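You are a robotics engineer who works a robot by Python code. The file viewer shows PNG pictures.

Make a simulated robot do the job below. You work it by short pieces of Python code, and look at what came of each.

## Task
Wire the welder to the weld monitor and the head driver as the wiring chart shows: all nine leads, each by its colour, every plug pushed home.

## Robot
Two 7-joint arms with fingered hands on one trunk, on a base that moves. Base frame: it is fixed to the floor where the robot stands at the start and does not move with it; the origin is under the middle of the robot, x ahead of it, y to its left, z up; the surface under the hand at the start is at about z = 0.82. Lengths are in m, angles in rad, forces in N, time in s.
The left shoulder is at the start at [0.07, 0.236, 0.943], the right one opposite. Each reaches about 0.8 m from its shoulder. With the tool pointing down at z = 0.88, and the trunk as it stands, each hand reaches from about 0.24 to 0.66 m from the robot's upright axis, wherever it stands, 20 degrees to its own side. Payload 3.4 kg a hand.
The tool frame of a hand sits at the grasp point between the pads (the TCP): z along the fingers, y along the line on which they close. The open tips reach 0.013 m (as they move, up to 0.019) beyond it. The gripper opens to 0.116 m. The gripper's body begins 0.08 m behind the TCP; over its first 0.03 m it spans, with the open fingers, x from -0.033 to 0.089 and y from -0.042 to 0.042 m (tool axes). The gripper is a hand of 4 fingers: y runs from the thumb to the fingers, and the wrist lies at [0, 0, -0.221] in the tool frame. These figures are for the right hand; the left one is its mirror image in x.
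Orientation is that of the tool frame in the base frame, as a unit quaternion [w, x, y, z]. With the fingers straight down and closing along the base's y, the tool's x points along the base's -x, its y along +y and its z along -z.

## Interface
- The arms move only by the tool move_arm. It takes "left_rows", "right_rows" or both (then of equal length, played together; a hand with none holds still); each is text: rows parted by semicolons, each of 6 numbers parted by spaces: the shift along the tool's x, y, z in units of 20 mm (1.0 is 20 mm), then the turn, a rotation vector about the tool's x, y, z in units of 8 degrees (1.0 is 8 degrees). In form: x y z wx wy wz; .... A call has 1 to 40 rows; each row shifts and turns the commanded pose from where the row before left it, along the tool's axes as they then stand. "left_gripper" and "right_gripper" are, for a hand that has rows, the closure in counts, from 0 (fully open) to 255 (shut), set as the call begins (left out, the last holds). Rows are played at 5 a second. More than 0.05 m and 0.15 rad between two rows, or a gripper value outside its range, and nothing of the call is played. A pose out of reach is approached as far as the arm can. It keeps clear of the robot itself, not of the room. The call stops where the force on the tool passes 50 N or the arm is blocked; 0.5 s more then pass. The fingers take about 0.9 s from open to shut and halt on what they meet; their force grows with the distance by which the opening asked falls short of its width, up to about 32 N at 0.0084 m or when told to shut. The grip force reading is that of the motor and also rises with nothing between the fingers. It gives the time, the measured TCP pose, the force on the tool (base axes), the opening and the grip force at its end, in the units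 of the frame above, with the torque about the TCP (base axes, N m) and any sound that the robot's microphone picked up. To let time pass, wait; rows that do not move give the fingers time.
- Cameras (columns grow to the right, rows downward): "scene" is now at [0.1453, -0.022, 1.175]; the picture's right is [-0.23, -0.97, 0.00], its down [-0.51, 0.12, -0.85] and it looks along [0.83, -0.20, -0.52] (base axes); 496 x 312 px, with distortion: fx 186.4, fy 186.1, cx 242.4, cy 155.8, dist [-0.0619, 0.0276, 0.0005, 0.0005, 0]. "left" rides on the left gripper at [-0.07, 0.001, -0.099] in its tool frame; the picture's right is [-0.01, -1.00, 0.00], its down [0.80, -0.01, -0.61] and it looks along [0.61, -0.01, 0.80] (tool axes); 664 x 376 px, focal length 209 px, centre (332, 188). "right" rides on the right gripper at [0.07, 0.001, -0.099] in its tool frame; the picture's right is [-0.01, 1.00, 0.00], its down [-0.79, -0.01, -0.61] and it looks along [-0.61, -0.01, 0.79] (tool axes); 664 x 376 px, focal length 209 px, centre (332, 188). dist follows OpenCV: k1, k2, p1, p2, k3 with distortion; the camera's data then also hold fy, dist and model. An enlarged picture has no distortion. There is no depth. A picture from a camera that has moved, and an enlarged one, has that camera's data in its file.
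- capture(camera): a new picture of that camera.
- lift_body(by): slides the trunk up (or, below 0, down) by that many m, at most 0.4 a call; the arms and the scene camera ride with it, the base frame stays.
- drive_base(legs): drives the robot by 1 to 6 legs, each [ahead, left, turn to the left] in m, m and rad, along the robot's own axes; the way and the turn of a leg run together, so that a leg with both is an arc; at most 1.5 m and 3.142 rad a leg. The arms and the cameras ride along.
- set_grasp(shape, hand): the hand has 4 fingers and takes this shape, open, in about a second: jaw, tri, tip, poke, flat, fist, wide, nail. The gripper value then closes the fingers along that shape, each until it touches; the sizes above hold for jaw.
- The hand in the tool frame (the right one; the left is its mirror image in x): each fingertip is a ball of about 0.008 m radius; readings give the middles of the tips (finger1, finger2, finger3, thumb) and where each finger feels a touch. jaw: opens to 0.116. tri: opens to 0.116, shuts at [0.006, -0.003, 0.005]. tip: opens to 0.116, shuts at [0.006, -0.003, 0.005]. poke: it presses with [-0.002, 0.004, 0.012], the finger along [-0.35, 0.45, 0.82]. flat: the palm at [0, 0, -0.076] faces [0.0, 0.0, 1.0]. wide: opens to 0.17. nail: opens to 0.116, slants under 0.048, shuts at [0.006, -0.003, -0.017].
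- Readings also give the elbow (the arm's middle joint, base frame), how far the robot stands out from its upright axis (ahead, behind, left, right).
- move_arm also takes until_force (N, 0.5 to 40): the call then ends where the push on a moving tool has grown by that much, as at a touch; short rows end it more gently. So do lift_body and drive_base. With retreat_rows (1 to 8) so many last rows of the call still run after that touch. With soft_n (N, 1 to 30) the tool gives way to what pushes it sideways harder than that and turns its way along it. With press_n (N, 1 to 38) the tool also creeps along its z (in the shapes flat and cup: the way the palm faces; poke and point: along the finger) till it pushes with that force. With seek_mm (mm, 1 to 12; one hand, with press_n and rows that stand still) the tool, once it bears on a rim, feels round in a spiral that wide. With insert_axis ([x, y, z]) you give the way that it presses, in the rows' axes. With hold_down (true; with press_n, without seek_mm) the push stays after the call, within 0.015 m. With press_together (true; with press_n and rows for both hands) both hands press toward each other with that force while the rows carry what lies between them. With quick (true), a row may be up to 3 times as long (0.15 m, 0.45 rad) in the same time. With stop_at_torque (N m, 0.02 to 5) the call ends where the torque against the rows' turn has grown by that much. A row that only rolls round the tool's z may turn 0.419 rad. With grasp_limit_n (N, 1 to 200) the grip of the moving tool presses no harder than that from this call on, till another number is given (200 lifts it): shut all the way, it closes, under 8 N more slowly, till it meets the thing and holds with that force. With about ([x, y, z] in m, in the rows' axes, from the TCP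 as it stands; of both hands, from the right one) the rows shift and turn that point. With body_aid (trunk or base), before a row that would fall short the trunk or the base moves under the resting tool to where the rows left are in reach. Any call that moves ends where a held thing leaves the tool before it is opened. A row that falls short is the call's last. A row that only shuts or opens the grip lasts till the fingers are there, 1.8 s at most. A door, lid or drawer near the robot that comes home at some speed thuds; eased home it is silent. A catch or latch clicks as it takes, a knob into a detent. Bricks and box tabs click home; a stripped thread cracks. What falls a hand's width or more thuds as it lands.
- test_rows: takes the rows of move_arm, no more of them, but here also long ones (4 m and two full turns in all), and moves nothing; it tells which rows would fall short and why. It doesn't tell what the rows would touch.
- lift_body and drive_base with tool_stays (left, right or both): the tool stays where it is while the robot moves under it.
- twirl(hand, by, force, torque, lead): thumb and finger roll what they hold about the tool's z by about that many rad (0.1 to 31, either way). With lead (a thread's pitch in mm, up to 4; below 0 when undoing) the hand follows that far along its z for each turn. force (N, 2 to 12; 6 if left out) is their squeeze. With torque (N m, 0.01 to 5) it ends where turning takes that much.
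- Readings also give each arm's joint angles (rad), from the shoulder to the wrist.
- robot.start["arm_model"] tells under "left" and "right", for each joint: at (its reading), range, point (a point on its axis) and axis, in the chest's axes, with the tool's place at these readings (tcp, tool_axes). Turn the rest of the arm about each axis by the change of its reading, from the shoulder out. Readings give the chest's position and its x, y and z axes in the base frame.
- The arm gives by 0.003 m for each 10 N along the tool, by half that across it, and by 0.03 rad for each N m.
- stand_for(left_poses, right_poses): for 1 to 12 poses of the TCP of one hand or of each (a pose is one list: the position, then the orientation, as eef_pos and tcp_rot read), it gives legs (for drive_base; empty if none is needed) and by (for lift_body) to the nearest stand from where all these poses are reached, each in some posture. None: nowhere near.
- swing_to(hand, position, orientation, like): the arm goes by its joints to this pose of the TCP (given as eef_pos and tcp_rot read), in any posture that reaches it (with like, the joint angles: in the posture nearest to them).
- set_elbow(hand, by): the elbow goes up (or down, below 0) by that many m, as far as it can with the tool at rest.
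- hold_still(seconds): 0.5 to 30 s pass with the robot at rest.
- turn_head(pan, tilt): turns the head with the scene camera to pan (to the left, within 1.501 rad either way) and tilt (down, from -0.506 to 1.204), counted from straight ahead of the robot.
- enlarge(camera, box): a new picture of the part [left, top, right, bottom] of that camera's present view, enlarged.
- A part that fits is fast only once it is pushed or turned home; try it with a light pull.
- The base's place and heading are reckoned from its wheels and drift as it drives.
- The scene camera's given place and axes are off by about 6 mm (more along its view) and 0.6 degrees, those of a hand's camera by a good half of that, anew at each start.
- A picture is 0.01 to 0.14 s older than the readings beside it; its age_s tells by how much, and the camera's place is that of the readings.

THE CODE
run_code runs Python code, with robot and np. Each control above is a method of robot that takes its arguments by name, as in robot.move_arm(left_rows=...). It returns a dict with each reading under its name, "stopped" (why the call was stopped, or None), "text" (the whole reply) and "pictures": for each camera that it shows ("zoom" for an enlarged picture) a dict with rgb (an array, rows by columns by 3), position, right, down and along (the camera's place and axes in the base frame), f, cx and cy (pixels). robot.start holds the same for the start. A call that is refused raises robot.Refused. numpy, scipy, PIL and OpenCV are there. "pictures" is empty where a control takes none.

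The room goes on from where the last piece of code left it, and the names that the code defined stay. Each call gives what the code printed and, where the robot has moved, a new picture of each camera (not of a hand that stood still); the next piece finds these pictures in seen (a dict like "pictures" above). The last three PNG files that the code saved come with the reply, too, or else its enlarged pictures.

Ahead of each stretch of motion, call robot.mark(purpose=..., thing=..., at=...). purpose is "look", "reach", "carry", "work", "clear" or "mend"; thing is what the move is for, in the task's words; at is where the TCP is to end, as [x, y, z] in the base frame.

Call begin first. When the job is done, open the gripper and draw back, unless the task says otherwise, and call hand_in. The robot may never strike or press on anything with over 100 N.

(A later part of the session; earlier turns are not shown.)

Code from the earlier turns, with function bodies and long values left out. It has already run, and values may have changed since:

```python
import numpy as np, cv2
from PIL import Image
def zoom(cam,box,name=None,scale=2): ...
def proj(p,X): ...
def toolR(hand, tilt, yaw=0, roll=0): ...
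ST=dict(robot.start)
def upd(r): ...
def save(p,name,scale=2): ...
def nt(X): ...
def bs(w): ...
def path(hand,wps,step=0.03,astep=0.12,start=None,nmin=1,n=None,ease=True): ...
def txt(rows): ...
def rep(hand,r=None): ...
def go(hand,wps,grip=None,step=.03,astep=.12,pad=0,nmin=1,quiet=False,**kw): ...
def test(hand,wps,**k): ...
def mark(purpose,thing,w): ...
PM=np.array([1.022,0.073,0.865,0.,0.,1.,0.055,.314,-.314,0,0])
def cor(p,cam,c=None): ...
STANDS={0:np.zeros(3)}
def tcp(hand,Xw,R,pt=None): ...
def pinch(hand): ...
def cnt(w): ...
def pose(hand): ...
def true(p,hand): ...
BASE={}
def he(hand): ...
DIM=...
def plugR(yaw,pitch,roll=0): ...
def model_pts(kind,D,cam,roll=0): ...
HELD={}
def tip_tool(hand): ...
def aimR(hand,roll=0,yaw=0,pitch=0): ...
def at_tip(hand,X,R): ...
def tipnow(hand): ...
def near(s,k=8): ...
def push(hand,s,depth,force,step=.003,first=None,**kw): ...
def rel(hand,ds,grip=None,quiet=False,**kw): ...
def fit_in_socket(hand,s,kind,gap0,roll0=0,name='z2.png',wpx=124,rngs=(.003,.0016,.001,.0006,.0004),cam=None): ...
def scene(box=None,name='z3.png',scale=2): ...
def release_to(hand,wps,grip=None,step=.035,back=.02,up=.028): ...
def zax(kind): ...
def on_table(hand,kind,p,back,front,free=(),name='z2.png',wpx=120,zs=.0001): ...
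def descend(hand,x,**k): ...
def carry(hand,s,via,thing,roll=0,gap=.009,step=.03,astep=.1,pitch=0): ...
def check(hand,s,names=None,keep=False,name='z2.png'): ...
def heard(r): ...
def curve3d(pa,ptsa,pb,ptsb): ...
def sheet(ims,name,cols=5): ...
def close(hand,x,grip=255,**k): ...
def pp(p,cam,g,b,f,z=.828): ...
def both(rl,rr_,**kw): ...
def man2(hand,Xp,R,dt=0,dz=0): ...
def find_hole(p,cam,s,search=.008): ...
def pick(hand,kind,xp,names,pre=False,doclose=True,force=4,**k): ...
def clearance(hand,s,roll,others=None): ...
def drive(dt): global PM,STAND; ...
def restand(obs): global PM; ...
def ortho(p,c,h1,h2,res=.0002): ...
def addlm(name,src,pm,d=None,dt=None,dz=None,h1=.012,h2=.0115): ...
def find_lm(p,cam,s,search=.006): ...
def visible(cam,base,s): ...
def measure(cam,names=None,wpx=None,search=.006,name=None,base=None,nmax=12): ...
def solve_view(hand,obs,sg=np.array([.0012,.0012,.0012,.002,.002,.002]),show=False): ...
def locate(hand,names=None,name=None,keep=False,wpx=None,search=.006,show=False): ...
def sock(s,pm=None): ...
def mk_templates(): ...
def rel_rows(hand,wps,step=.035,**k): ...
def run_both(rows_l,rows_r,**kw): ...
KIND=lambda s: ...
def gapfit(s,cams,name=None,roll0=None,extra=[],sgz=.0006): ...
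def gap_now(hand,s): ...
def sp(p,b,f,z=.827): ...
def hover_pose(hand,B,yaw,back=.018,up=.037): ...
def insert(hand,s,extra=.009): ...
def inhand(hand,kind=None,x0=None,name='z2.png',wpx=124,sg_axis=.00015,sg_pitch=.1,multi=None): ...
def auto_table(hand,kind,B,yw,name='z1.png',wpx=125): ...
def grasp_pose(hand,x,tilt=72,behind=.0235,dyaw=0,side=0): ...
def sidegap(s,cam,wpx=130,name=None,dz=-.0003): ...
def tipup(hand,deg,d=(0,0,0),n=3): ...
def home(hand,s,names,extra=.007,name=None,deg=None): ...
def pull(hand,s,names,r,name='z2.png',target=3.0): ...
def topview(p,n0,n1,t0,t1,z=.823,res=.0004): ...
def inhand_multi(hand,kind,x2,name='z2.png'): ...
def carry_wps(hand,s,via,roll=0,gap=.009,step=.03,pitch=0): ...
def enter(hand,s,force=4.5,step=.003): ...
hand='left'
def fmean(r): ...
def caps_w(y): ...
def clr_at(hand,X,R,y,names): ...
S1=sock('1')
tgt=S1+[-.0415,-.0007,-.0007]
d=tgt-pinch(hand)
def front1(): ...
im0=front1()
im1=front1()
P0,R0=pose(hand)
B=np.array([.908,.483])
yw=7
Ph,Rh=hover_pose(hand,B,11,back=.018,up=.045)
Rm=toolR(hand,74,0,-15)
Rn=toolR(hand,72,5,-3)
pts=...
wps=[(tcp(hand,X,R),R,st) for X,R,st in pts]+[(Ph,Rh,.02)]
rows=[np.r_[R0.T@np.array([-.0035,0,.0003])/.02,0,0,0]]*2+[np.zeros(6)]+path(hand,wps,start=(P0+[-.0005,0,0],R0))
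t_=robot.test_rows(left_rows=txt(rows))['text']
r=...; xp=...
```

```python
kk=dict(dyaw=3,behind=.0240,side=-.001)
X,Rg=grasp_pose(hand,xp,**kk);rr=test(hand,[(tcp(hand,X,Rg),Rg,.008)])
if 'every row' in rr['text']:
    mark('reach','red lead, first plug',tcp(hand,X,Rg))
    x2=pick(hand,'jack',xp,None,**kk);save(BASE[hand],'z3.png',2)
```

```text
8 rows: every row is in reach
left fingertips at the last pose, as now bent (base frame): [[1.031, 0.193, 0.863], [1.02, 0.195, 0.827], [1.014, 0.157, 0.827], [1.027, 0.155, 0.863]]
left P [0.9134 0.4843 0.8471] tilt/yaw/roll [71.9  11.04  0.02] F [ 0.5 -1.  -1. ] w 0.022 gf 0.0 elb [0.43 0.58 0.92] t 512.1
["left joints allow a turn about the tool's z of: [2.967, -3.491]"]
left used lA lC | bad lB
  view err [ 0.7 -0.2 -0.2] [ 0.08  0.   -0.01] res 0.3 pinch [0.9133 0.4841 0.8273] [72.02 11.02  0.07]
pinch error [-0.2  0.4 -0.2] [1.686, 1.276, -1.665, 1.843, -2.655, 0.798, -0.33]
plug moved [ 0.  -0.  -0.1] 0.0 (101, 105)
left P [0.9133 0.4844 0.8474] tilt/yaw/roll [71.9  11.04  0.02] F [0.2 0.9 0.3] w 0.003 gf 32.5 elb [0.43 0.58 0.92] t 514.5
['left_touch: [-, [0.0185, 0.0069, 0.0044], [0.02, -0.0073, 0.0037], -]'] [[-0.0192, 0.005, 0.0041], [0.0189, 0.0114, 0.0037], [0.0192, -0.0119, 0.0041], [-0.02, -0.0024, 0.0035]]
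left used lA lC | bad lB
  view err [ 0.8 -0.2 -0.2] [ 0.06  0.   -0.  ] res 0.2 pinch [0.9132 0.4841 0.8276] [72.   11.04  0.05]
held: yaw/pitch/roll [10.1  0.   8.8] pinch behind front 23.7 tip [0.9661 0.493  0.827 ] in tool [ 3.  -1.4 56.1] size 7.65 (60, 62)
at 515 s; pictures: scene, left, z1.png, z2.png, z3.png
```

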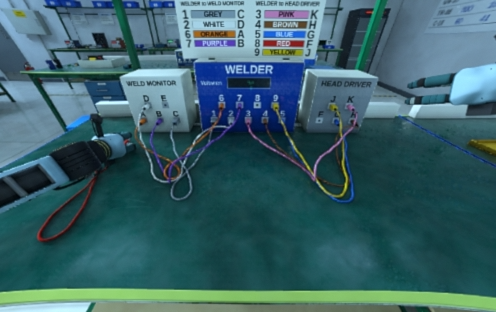

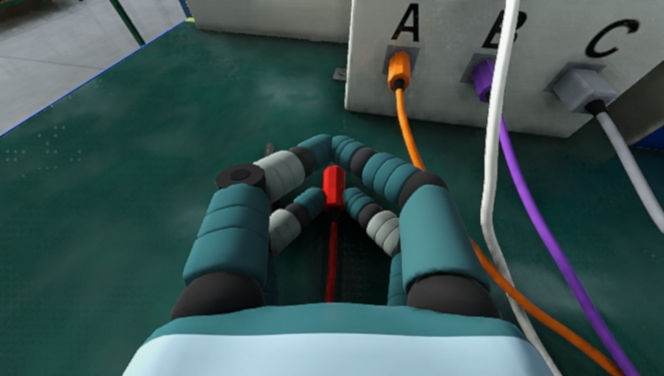

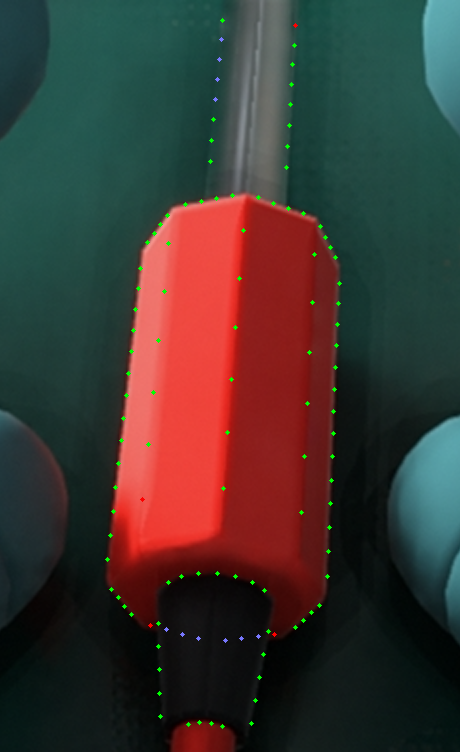

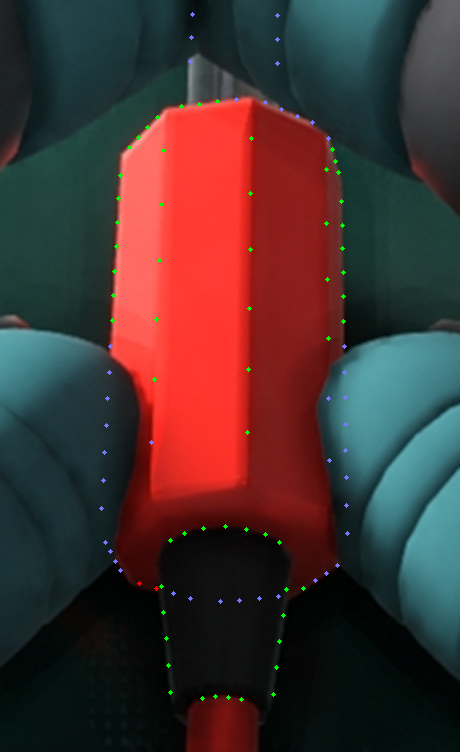

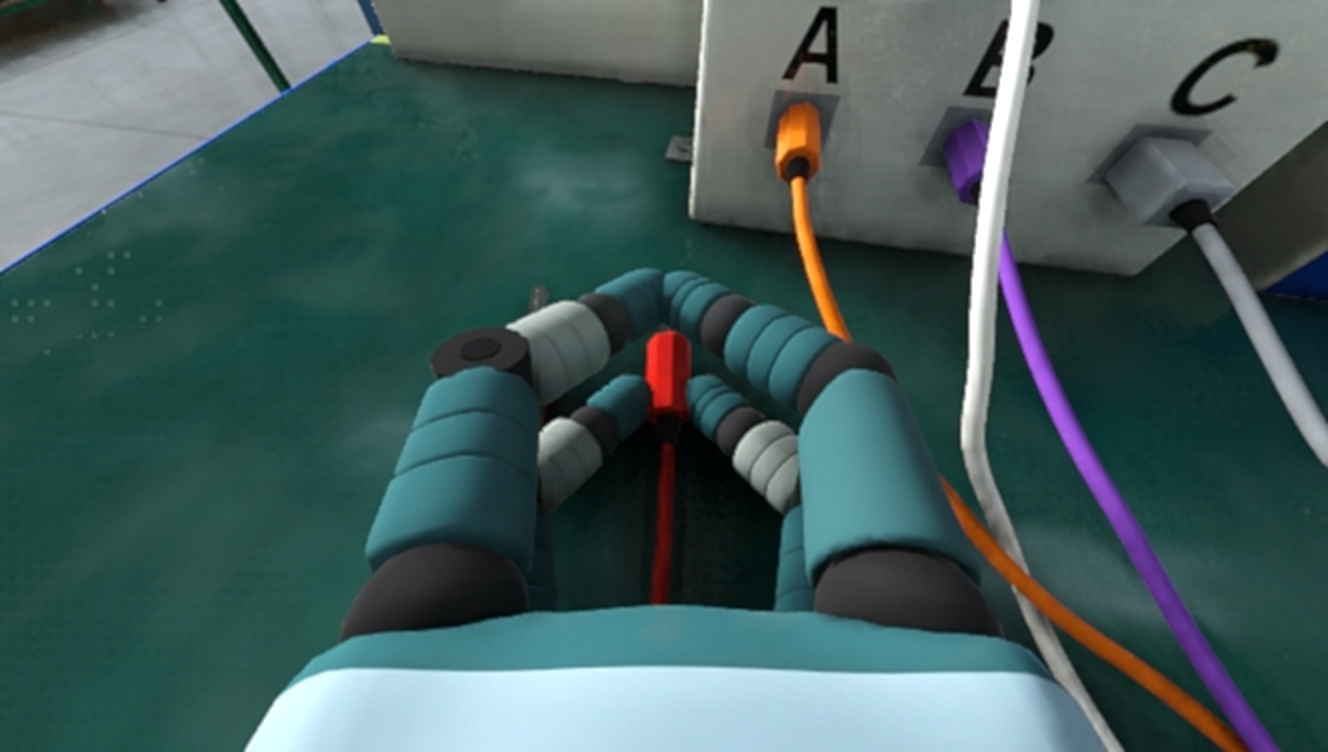

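```python
s='8';print(clearance(hand,s,0));t0=tipnow(hand);S=sock(s)
r=carry(hand,s,[t0+[-.004,0,.025],[.935,.485,.93],[.92,.41,.99],[.92,.19,.995],[.96,.06,.955],S+[-.024,0,.002]],'red lead to socket 8')
check(hand,s,keep=True);save(BASE[hand],'z3.png',2)
```

```text
{'4': np.float64(42.0), '7': np.float64(12.9), '9': np.float64(11.2), '3': np.float64(42.2)}
24 rows: every row is in reach
left fingertips at the last pose, as now bent (base frame): [[0.936, -0.249, 0.961], [0.927, -0.24, 0.925], [0.92, -0.262, 0.925], [0.933, -0.257, 0.961]]
left P [0.9577 0.0473 0.9445] tilt/yaw/roll [72.05  1.13  0.12] F [0.3 0.1 0.3] w 0.003 gf 32.0 elb [0.59 0.31 0.98] t 520.2
['left_touch: [-, [0.0195, 0.0062, 0.0037], [0.0187, -0.0086, 0.0041], -]', "left joints allow a turn about the tool's z of: [2.967, -3.491]"]
[1.88, 0.031, -1.635, 1.173, -2.47, 1.192, -0.208]
left used Q2 l8 l9 l7 Q1 V2 l6 lF F lC | bad l1 lG
  view err [-0.4  0.6  0.3] [-0.04  0.01 -0.19] res 0.8 pinch [0.9571 0.0488 0.9235] [72.04  0.94  0.06]
held: yaw/pitch/roll [0.5 1.1 9.5] pinch behind front 24.0 tip [1.011  0.0487 0.9239] in tool [ 2.1 -1.  56.1] size 7.67 (59, 62)
tip - socket [-10.3  -0.5  -1. ]
at 520 s; pictures: scene, left, z2.png, z3.png
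```

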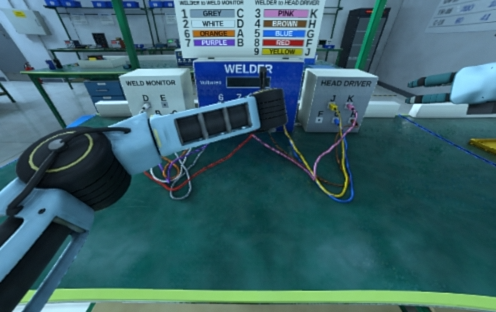

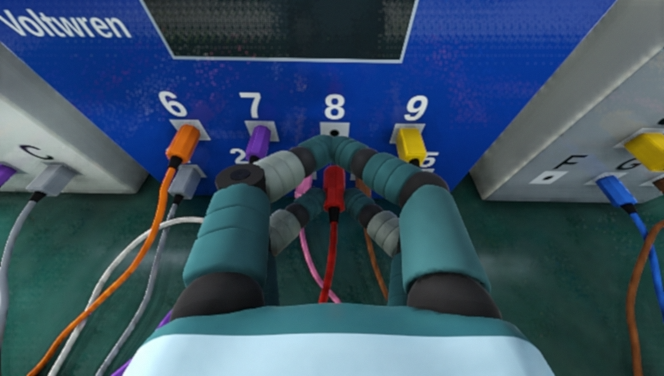

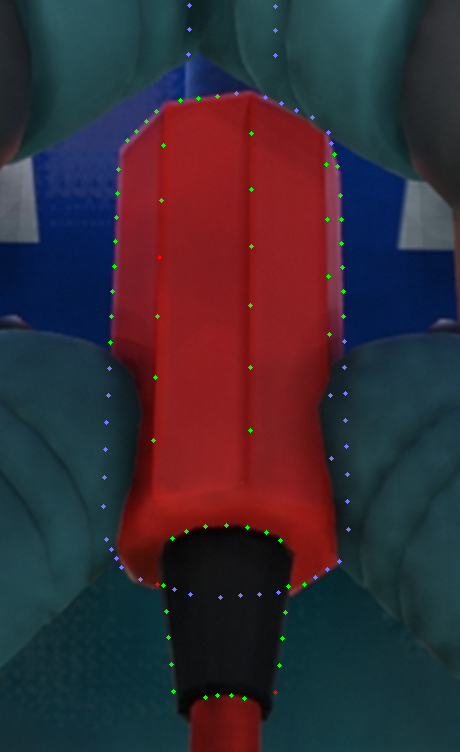

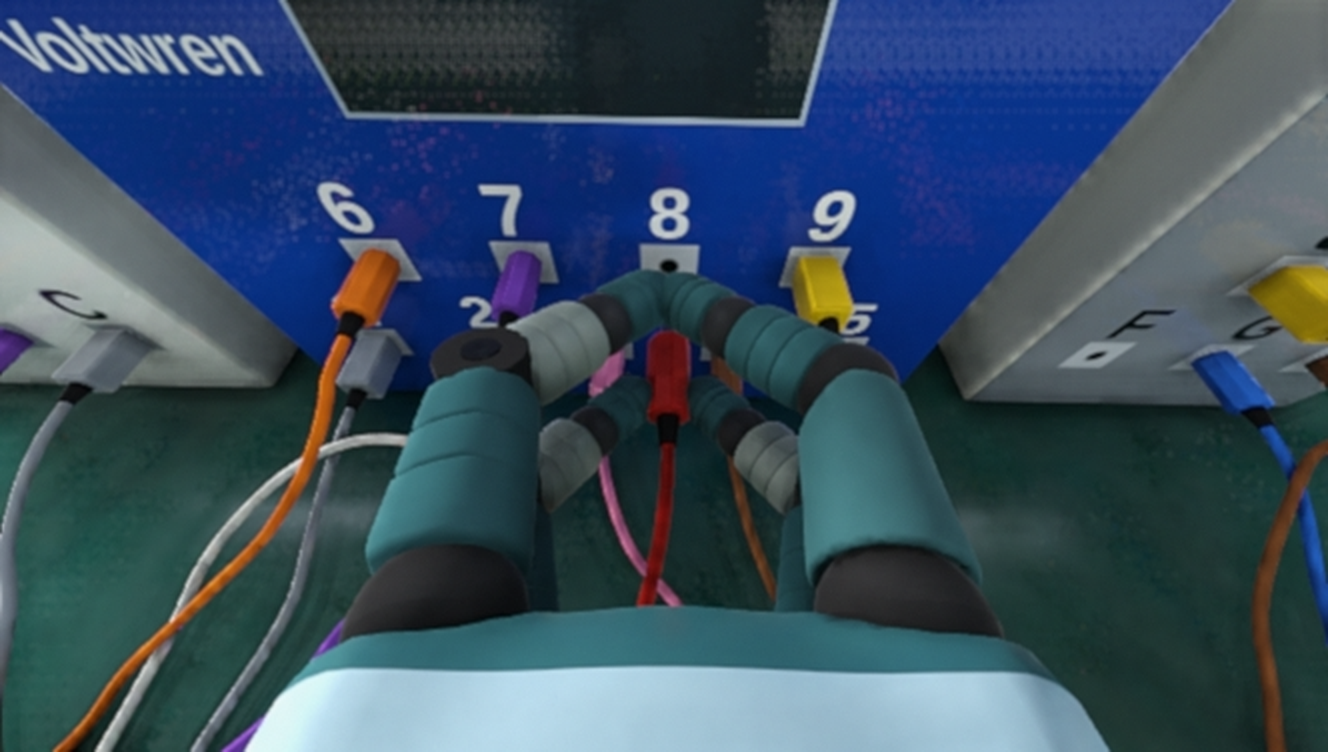

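```python
sheet([i for i in [sidegap(k,'left') for k in '16C7G'] if i is not None],'z3.png')
P,R=pose(hand);rr=test(hand,[(P+[.052,0,0],R)])
if 'every row' in rr['text']: ok=insert(hand,s);print(ok)
```

```text
1 left gap -0.25 off [-0. -0.] y/p/r [ 0.3  1.5 -1. ] size 6.95 (41, 53)
6 left gap 0.04 off [-0. -0.] y/p/r [ 2.2  1.7 -2.7] size 7.51 (91, 93)
C left gap -0.44 off [ 0. -0.] y/p/r [-0.3  1.1 -3.4] size 6.76 (63, 80)
7 left gap -0.07 off [0. 0.] y/p/r [ 1.2 -1.5 -6.7] size 7.50 (53, 54)
G left gap 0.15 off [-0.  0.] y/p/r [-1.4  1.1 -0. ] size 7.48 (90, 94)
2 rows: every row is in reach
left fingertips at the last pose, as now bent (base frame): [[0.986, -0.264, 0.961], [0.976, -0.256, 0.925], [0.969, -0.278, 0.925], [0.982, -0.273, 0.961]]
left P [0.9827 0.049  0.9442] tilt/yaw/roll [71.97  0.96  0.08] F [ 2.7 -1.4 -1.3] w 0.003 gf 31.9 elb [0.59 0.29 0.98] t 523.0
STOPPED stopped in row 11 (left hand): the force on the tool changed by as much as was asked; the commanded pose now lies on the row's line, as far along as the tool got
['left_touch: [-, [0.0178, 0.0078, 0.0039], [0.0194, -0.0072, 0.0039], -]', "left joints allow a turn about the tool's z of: [2.967, -3.491]", "stopped in row 11 (left hand): the force on the tool changed by as much as was asked; the commanded pose now lies on the row's line, as far along as the tool got"]
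depth by reading 14.7 of 29.9
left used Q2 l7 l9 Q1 V2 l6 lF F | bad l1
  view err [ 1.6 -0.1 -1.3] [-0.02  0.02 -0.04] res 0.5 pinch [0.9827 0.0499 0.9244] [71.9   0.98  0.03]
held: yaw/pitch/roll [-0.2 -0.2  8.7] pinch behind front 24.1 tip [1.0367 0.0491 0.9235] in tool [ 3.1 -1.6 56.6] size 7.60 (58, 62)
tip - socket [15.4  0.  -1.3]
left P [1.0009 0.0493 0.9436] tilt/yaw/roll [71.63  0.94  0.19] F [-12.    0.2  -0.8] w 0.0028 gf 31.6 elb [0.59 0.27 0.97] t 525.5
tip clearance 5.4, tilt up 0.0 ['heard: snap'] mean F [-11.5   0.4  -0.6] torque [-0.02  0.2   0.02]
left used Q2 Q1 l6 lF F | bad 8 l1
  view err [ 0.4 -0.2  1.2] [-0.05  0.02 -0.13] res 0.6 pinch [0.9994 0.0494 0.9242] [71.52  0.84  0.1 ]
held: yaw/pitch/roll [ 0.4 -0.   9.2] pinch behind front 23.1 tip [1.0524 0.0492 0.9235] in tool [ 2.9 -1.  55.5] size 7.59 (61, 64)
tip - socket [31.2  0.1 -1.3]
gap under load -0.30
pull F [ 1.3 -1.9  0.8] []
left used Q2 Q1 l6 lF F | bad l1
  view err [-1.4 -0.2  0.9] [-0.01  0.06 -0.11] res 0.7 pinch [0.9985 0.0497 0.9241] [71.93  0.92  0.08]
held: yaw/pitch/roll [0.2 0.3 9. ] pinch behind front 24.0 tip [1.0525 0.0492 0.9236] in tool [ 2.7 -1.4 56.4] size 7.58 (58, 62)
depth after pull [31.2  0.1 -1.2] gap -0.32
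True
at 526 s; pictures: scene, left, z3.png, z1.png, z2.png
```

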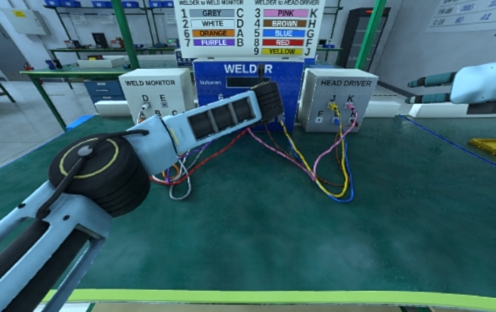

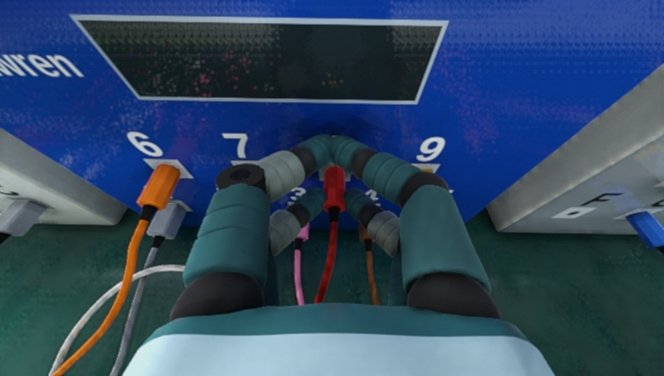

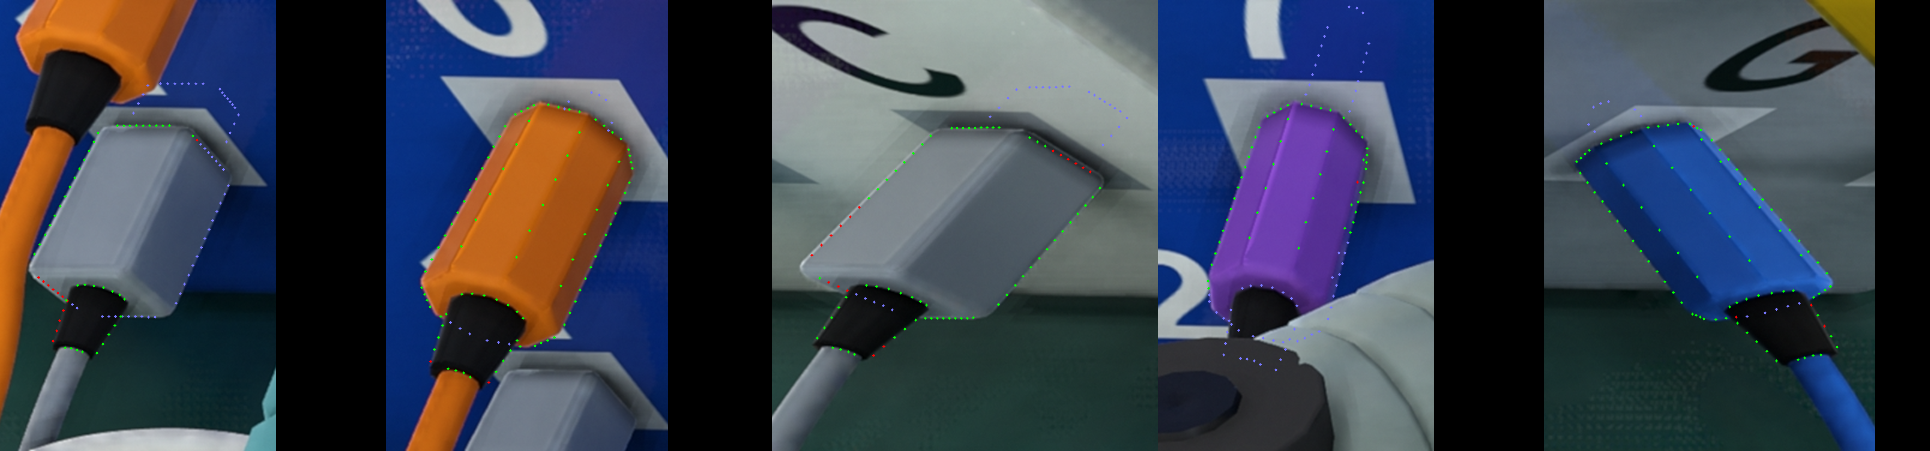

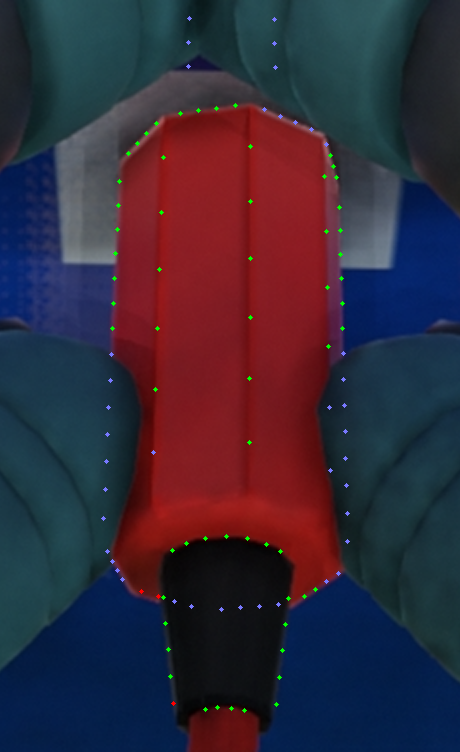

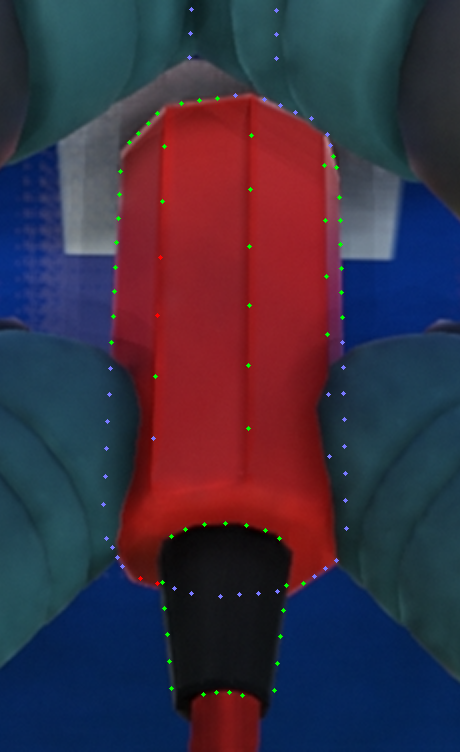

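```python
Rh=toolR(hand,72,18);R1=toolR(hand,72,5)
wps=[(tcp(hand,[.92,.16,.975],R1),R1),(tcp(hand,[.865,.38,.965],Rh),Rh),(tcp(hand,[.85,.485,.92],Rh),Rh,.025)]
mark('reach','red lead, second plug',wps[-1][0])
r=release_to(hand,wps);locate(hand);save(BASE[hand],'z2.png',2);Zs=scene([60,105,270,235],'z3.png',3)
```

```text
left P [0.8486 0.485  0.9398] tilt/yaw/roll [72.18 18.01  0.07] F [-0.5  0.6  0. ] w 0.0274 gf 0.1 elb [0.4  0.59 0.93] t 531.0
["left joints allow a turn about the tool's z of: [2.618, -3.491]"]
[1.93, 1.37, -1.609, 2.054, -2.449, 1.14, -0.44]
left used lD lE lA E lB lC | bad 
  view err [ 0.4 -0.2  0.8] [-0.01 -0.02 -0.04] res 0.7 pinch [0.8485 0.4855 0.9207] [72.11 17.92 -0.01]
at 531 s; pictures: scene, left, z2.png, z3.png
```

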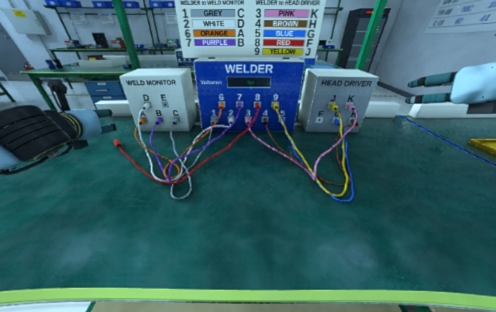

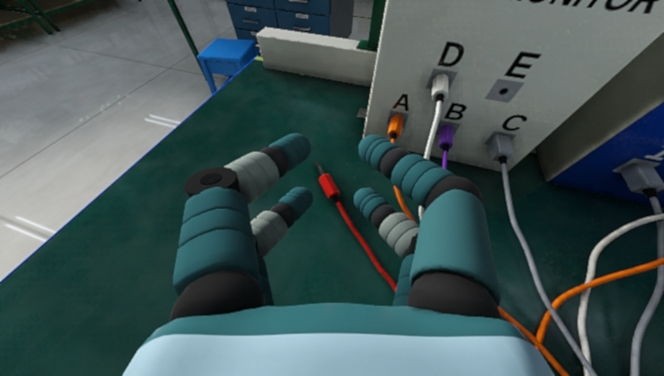

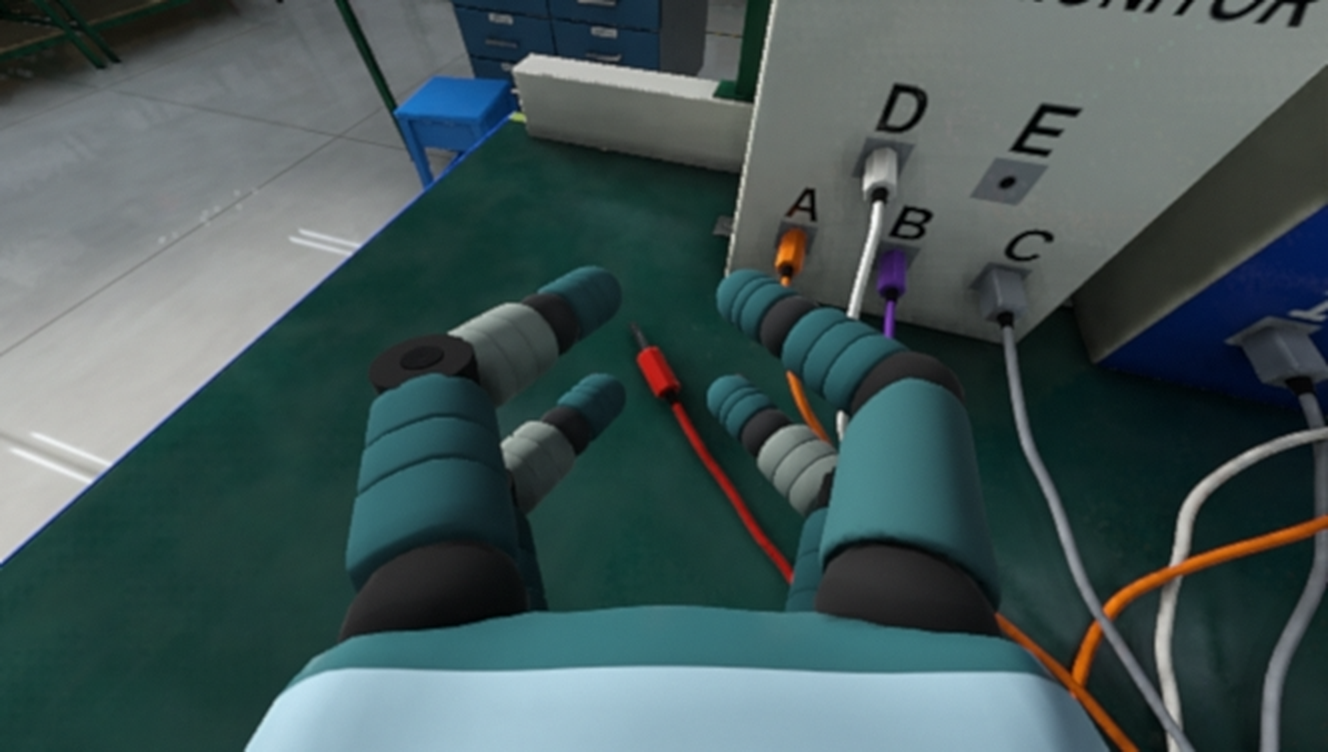

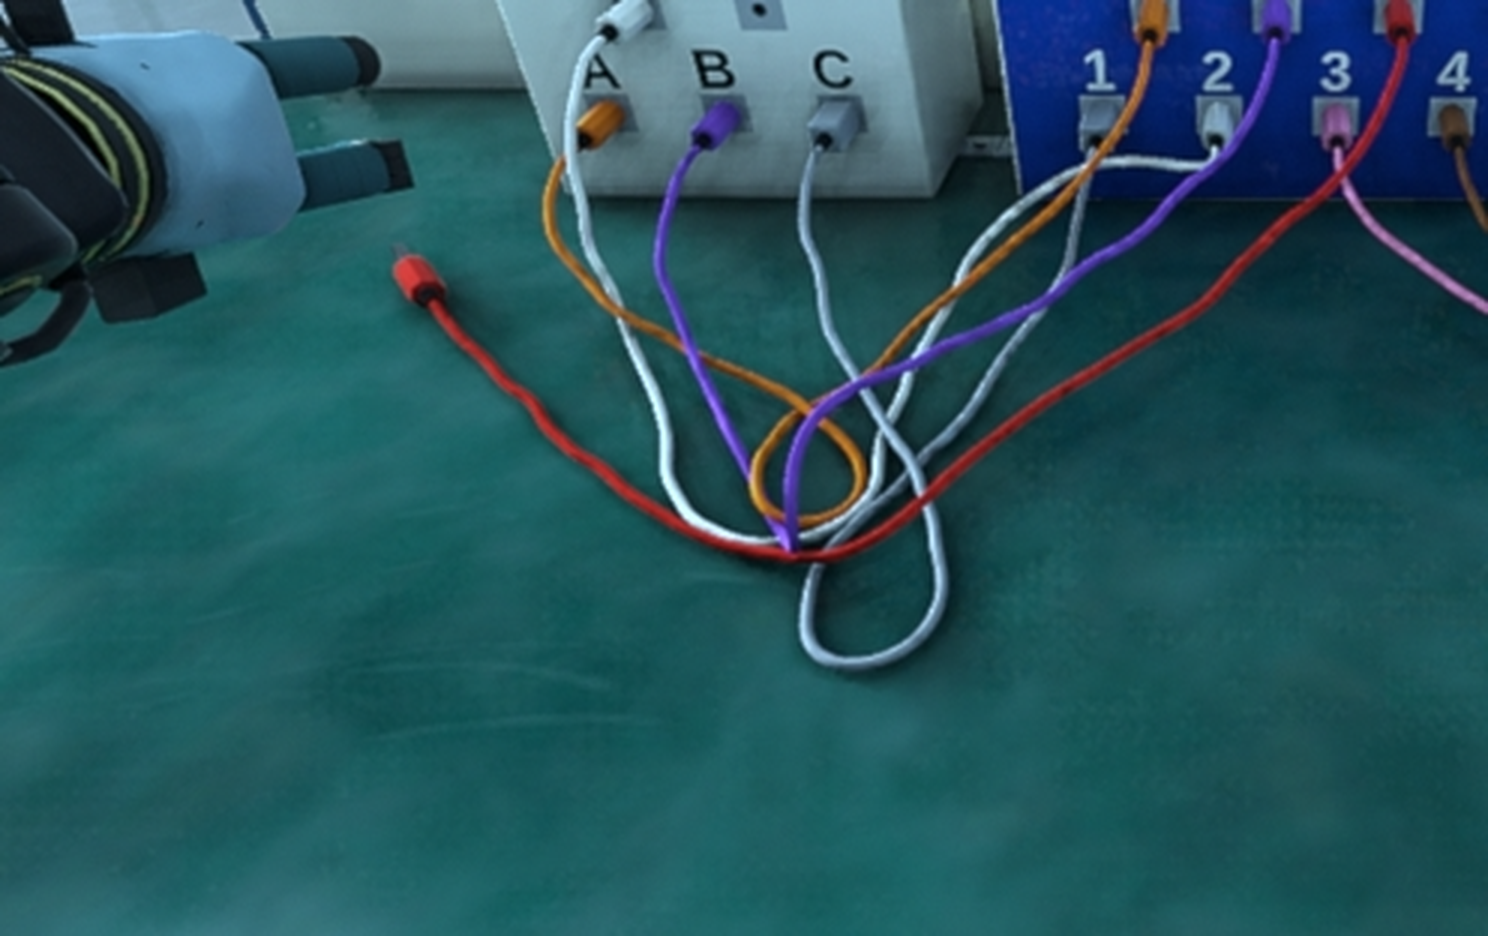

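```python
B,yw=sp(true(BASE[hand],hand),(667,386),(650,355));print(B,yw)
xp,q=auto_table(hand,'jack',B,yw)
for dy in (0,-6,-12):
    X,Rg=grasp_pose(hand,xp,dyaw=dy);print(dy,X,man2(hand,X,Rg));test(hand,[(tcp(hand,X+[-.01,-.01,.04],Rg),Rg),(tcp(hand,X,Rg),Rg,.01)])
```

```text
[0.9125 0.5051 0.827 ] 42.88690882519004
plug front [0.9304 0.5226 0.8271] yaw/pitch/roll [42.8 -0.  -2.4] (98, 106)
0 [0.9132 0.5066 0.8276] -20:z0.84/m-0.16 -10:z0.88/m-0.05 0:z0.91/m0.06 10:z0.94/m0.17 20:z0.97/m0.27 30:z1.00/m0.20 40:z1.03/m0.01 50:z1.06/m-0.15
9 rows: every row is in reach
left fingertips at the last pose, as now bent (base frame): [[1.026, 0.222, 0.863], [1.015, 0.217, 0.827], [1.033, 0.178, 0.827], [1.042, 0.183, 0.863]]
-6 [0.9132 0.5066 0.8276] -20:z0.84/m-0.12 -10:z0.87/m-0.02 0:z0.91/m0.07 10:z0.94/m0.16 20:z0.98/m0.25 30:z1.01/m0.13 40:z1.04/m-0.06 50:z1.06/m-0.21
8 rows: every row is in reach
left fingertips at the last pose, as now bent (base frame): [[1.028, 0.221, 0.863], [1.017, 0.218, 0.827], [1.031, 0.177, 0.827], [1.041, 0.181, 0.864]]
-12 [0.9132 0.5066 0.8276] -20:z0.84/m-0.06 -10:z0.87/m0.02 0:z0.91/m0.09 10:z0.94/m0.16 20:z0.98/m0.23 30:z1.01/m0.06 40:z1.04/m-0.13 50:z1.06/m-0.28
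8 rows: every row is in reach
left fingertips at the last pose, as now bent (base frame): [[1.03, 0.221, 0.863], [1.019, 0.218, 0.827], [1.029, 0.176, 0.827], [1.039, 0.18, 0.864]]
at 531 s; pictures: scene, z1.png
```

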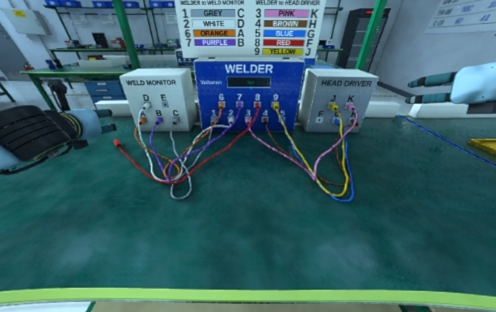

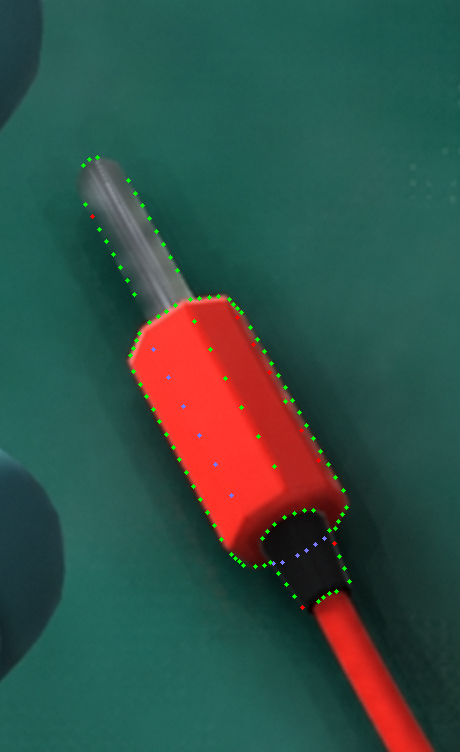

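```python
kk=dict(dyaw=-3,behind=.0240)
X,Rg=grasp_pose(hand,xp,**kk);a=plugR(xp[3],0)[:,0]
mark('reach','red lead, second plug',tcp(hand,X,Rg))
r=go(hand,[(tcp(hand,X-a*.014+[0,0,.030],Rg),Rg,.02)],astep=.09);print(ST['left_joint angles']);locate(hand)
xp,q=auto_table(hand,'jack',(xp[:3]-a*DIM['jack']['L'])[:2],np.degrees(xp[3]))
if q>.8: x2=pick(hand,'jack',xp,None,**kk)
save(BASE[hand],'z3.png',2)
```

```text
left P [0.904  0.4982 0.8763] tilt/yaw/roll [71.97 40.17 -0.22] F [-0.4 -0.3  0.1] w 0.0275 gf 0.0 elb [0.49 0.55 0.94] t 533.5
["left joints allow a turn about the tool's z of: [3.316, -3.142]"]
[1.812, 1.004, -1.737, 1.749, -2.691, 1.433, -0.054]
left used lA lB | bad 
  view err [ 1.7 -0.   1. ] [ 0.02 -0.04 -0.  ] res 0.3 pinch [0.9033 0.4967 0.8567] [72.06 40.17 -0.26]
plug front [0.9302 0.5225 0.8271] yaw/pitch/roll [43.2 -0.  -3. ] (98, 104)
left P [0.9128 0.507  0.848 ] tilt/yaw/roll [71.63 40.13  0.18] F [-0.   0.1  0.8] w 0.0275 gf 0.1 elb [0.5  0.54 0.93] t 535.4
["left joints allow a turn about the tool's z of: [3.316, -3.142]"]
left used lA | bad 
  view err [ 0.3 -0.9  1. ] [-0.01 -0.02 -0.02] res 0.1 pinch [0.9121 0.5058 0.8284] [71.57 40.19  0.14]
pinch error [-0.7 -0.3  0.8] [1.758, 0.997, -1.756, 1.705, -2.728, 1.379, -0.021]
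plug moved [-0.3  0.1  0. ] 0.0 (99, 105)
left P [0.9129 0.5066 0.8472] tilt/yaw/roll [71.63 40.13  0.18] F [-0.3 -0.1  0. ] w 0.0048 gf 31.9 elb [0.5  0.54 0.93] t 538.2
['left_touch: [-, [0.0191, 0.0068, 0.0034], [0.018, -0.0071, 0.0033], -]'] [[-0.0188, 0.0043, 0.004], [0.0192, 0.0119, 0.0036], [0.0187, -0.0122, 0.0038], [-0.0188, -0.0052, 0.0032]]
left used lA | bad 
  view err [ 0.2 -0.1  0.7] [-0.   -0.02 -0.  ] res 0.0 pinch [0.9108 0.5066 0.828 ] [71.67 40.08  0.12]
held: yaw/pitch/roll [41.8  0.1 -7. ] pinch behind front 23.2 tip [0.9504 0.542  0.8272] in tool [ 3.   1.6 55.6] size 7.65 (64, 66)
at 538 s; pictures: scene, left, z1.png, z2.png, z3.png
```

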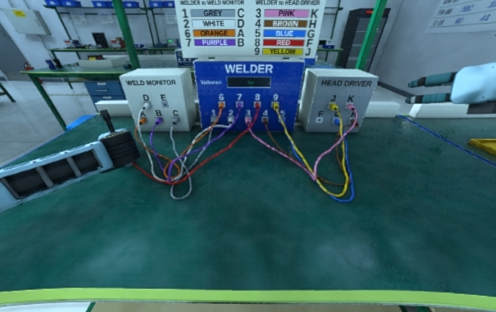

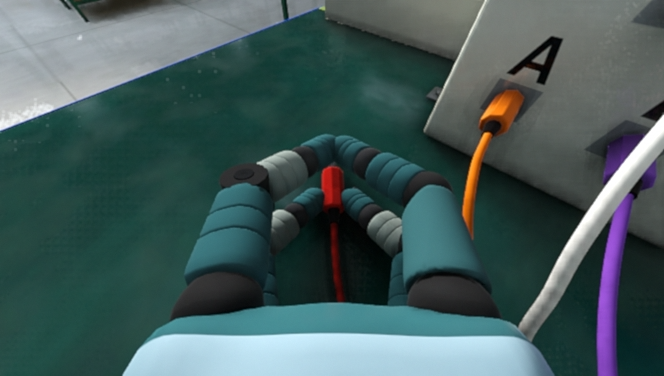

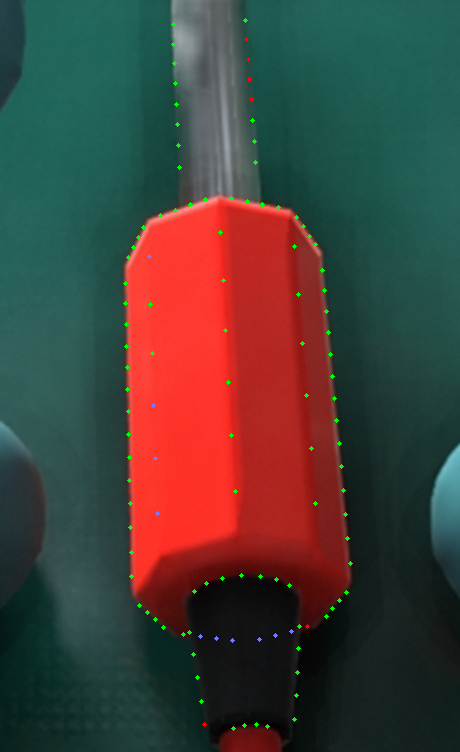

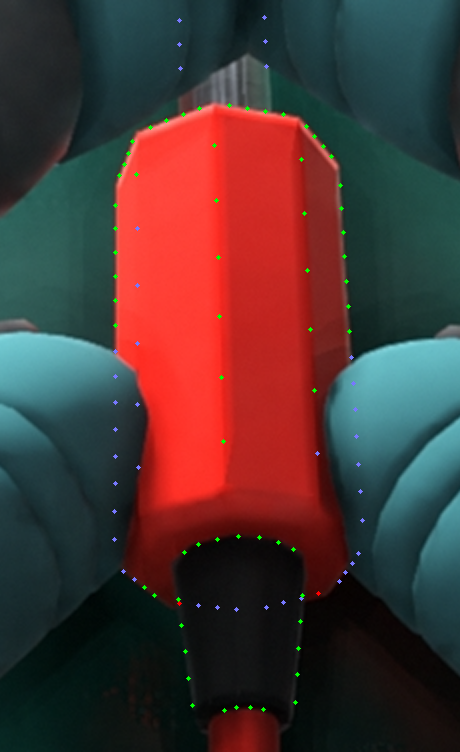

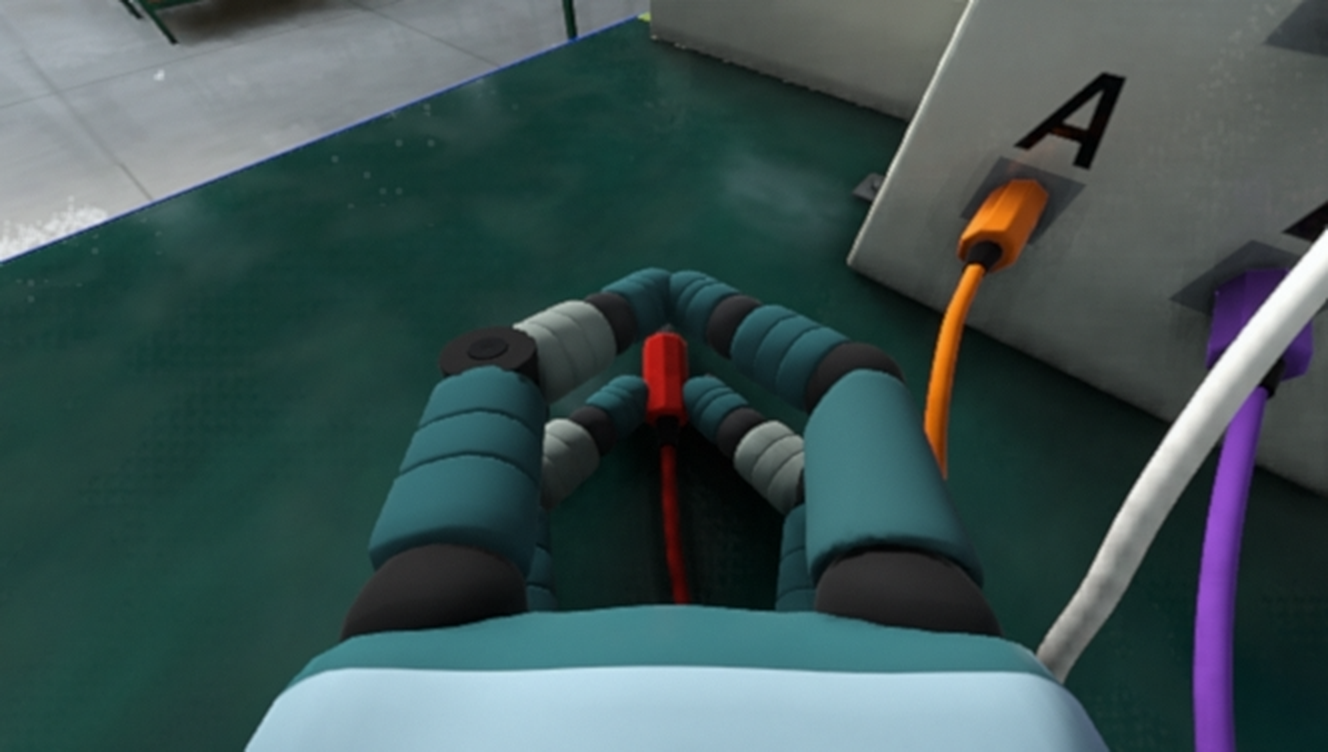

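```python
print({ro:clearance(hand,'F',ro) for ro in (-25,-30,-35)})
t0=tipnow(hand);R0=pose(hand)[1];Ra=toolR(hand,72,28);Rb=toolR(hand,70,8)
wps=[(at_tip(hand,t0+[-.004,-.002,.025],R0),R0,.013),(tcp(hand,[.865,.495,.915],Ra),Ra),(tcp(hand,[.79,.44,.975],Rb),Rb)]
rr=test(hand,wps,astep=.1)
if 'every row' in rr['text']:
    mark('carry','red lead to socket F',at_tip(hand,sock('F')-[.009,0,0],aimR(hand,-32)))
    r=go(hand,wps,astep=.1);print(ST['left_joint angles'])
    p=scene(None,'z3.png')
```

```text
{-25: {'G': np.float64(26.0), 'J': np.float64(1.1)}, -30: {'G': np.float64(27.9), 'J': np.float64(5.8)}, -35: {'G': np.float64(29.8), 'J': np.float64(10.7)}}
10 rows: every row is in reach
left fingertips at the last pose, as now bent (base frame): [[0.9, 0.173, 1.01], [0.888, 0.183, 0.974], [0.884, 0.16, 0.974], [0.897, 0.164, 1.01]]
left P [0.7921 0.4401 0.9915] tilt/yaw/roll [69.95  8.26  0.16] F [ 0.7  0.4 -0.2] w 0.0049 gf 32.8 elb [0.38 0.59 0.93] t 540.8
['left_touch: [-, [0.0187, 0.0068, 0.004], [0.019, -0.0069, 0.0035], -]', "left joints allow a turn about the tool's z of: [2.269, -3.665]"]
[2.042, 1.442, -1.463, 2.189, -2.133, 1.216, -0.644]
at 541 s; pictures: scene, left, z3.png
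```

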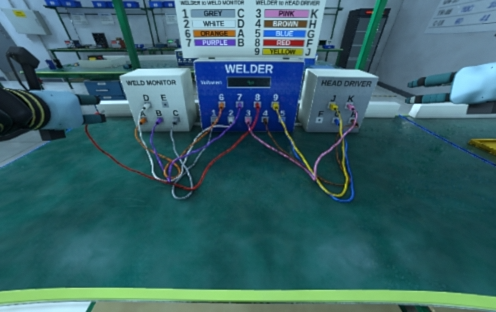

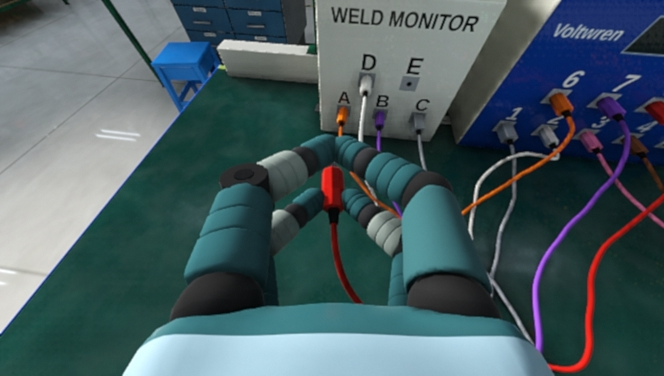

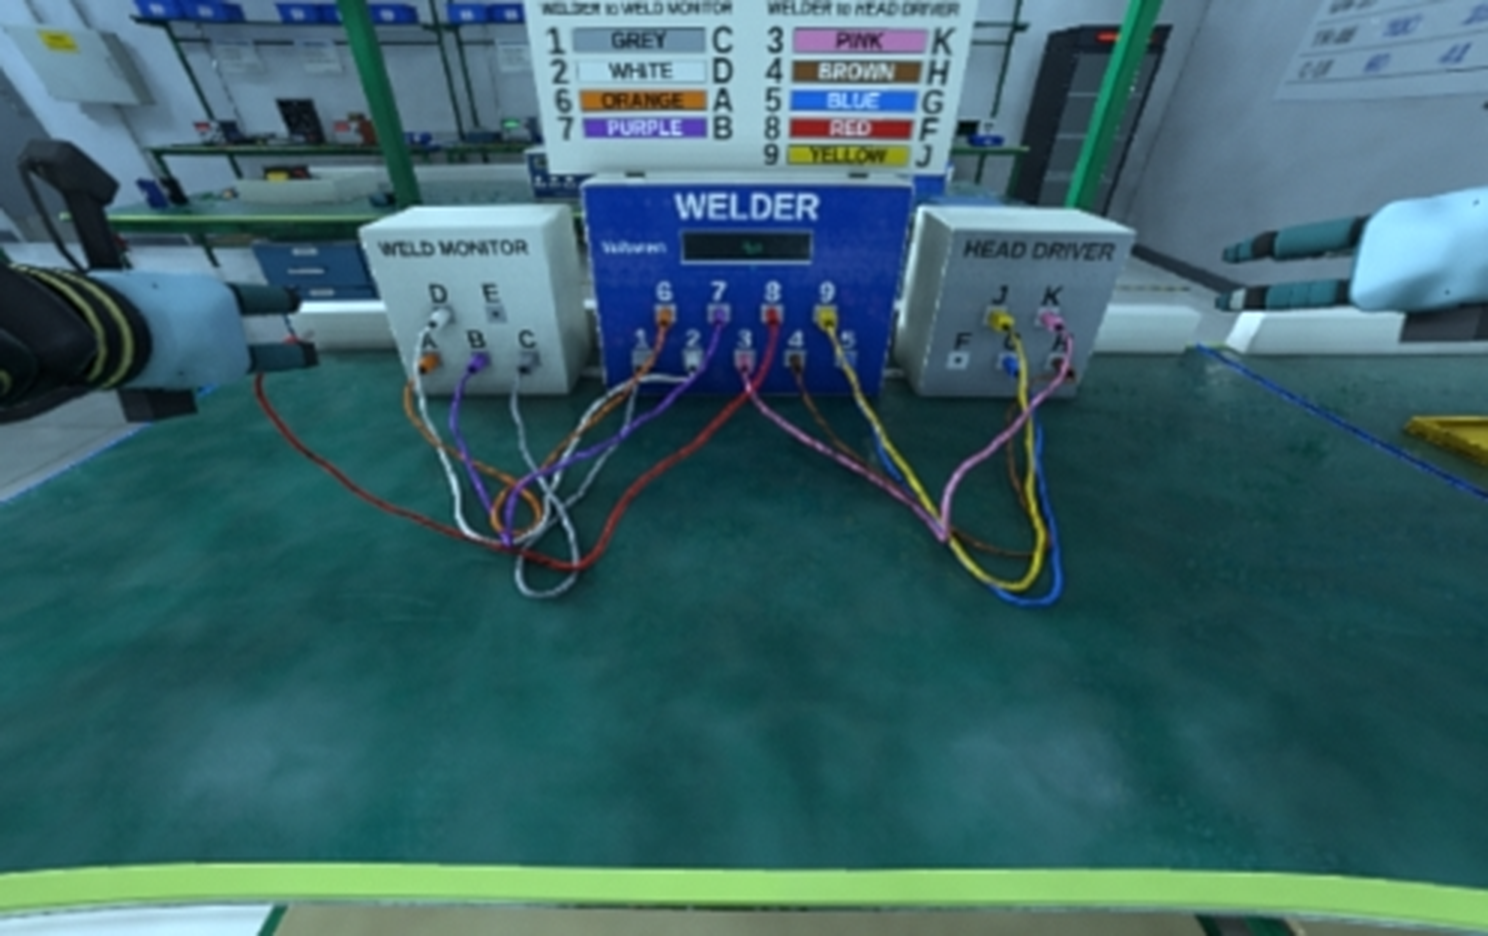

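```python
print(STANDS,PM)
r=drive(-.21)
ob=measure('right',search=.012)+measure('left',search=.012)+measure('scene',search=.012);restand(ob)
locate('left');inhand('left',name='z1.png');locate('right');save(BASE['left'],'z2.png',2);p=scene(None,'z3.png')
```

```text
{0: array([0., 0., 0.]), 1: array([-0.    , -0.0023,  0.1892]), 2: array([0.0003, 0.0032, 0.2037])} [ 1.021   0.0791  0.8699  0.3993  0.0292  0.9998  0.055   0.3149 -0.3149  0.0001 -0.    ]
leg [-0.0035 -0.21   -0.0019]
stopped None [0.2097, -0.1957, -0.304] [ 0.2601 -0.1209  0.    ]
right used H4 H3 lK lH H2 lJ H1 F l5 l4 | bad lG lF
left used V1 V2 Q1 l6 l7 l1 lE l2 E l8 lC Q2 | bad 
scene used H1 H2 Q4 H3 Q2 lJ l9 H4 lK lF l8 l5 | bad 
stand shift [-0.0003  0.006   0.4785] max res mm 3.8 [1.0205 0.082  0.8699 0.6741]
left used V1 V2 Q1 l6 l7 l1 lE l2 E l8 lC Q2 | bad 
  view err [-0.3  0.5  0.1] [-0.03  0.01  0.06] res 0.8 pinch [0.7898 0.2311 0.9727] [70.1   8.11  0.09]
held: yaw/pitch/roll [ 9.2 -1.2 -7. ] pinch behind front 23.3 tip [0.8422 0.2396 0.9707] in tool [ 2.8  1.1 55.7] size 7.63 (66, 69)
right used H4 H3 lK lH H2 lJ H1 F l5 l4 | bad lG lF
  view err [ 0.4  0.6 -1.8] [-0.02 -0.02  0.09] res 0.7 pinch [ 0.8483 -0.5376  1.0006] [68.23  8.43  0.01]
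at 543 s; pictures: scene, right, left, z1.png, z2.png, z3.png
```

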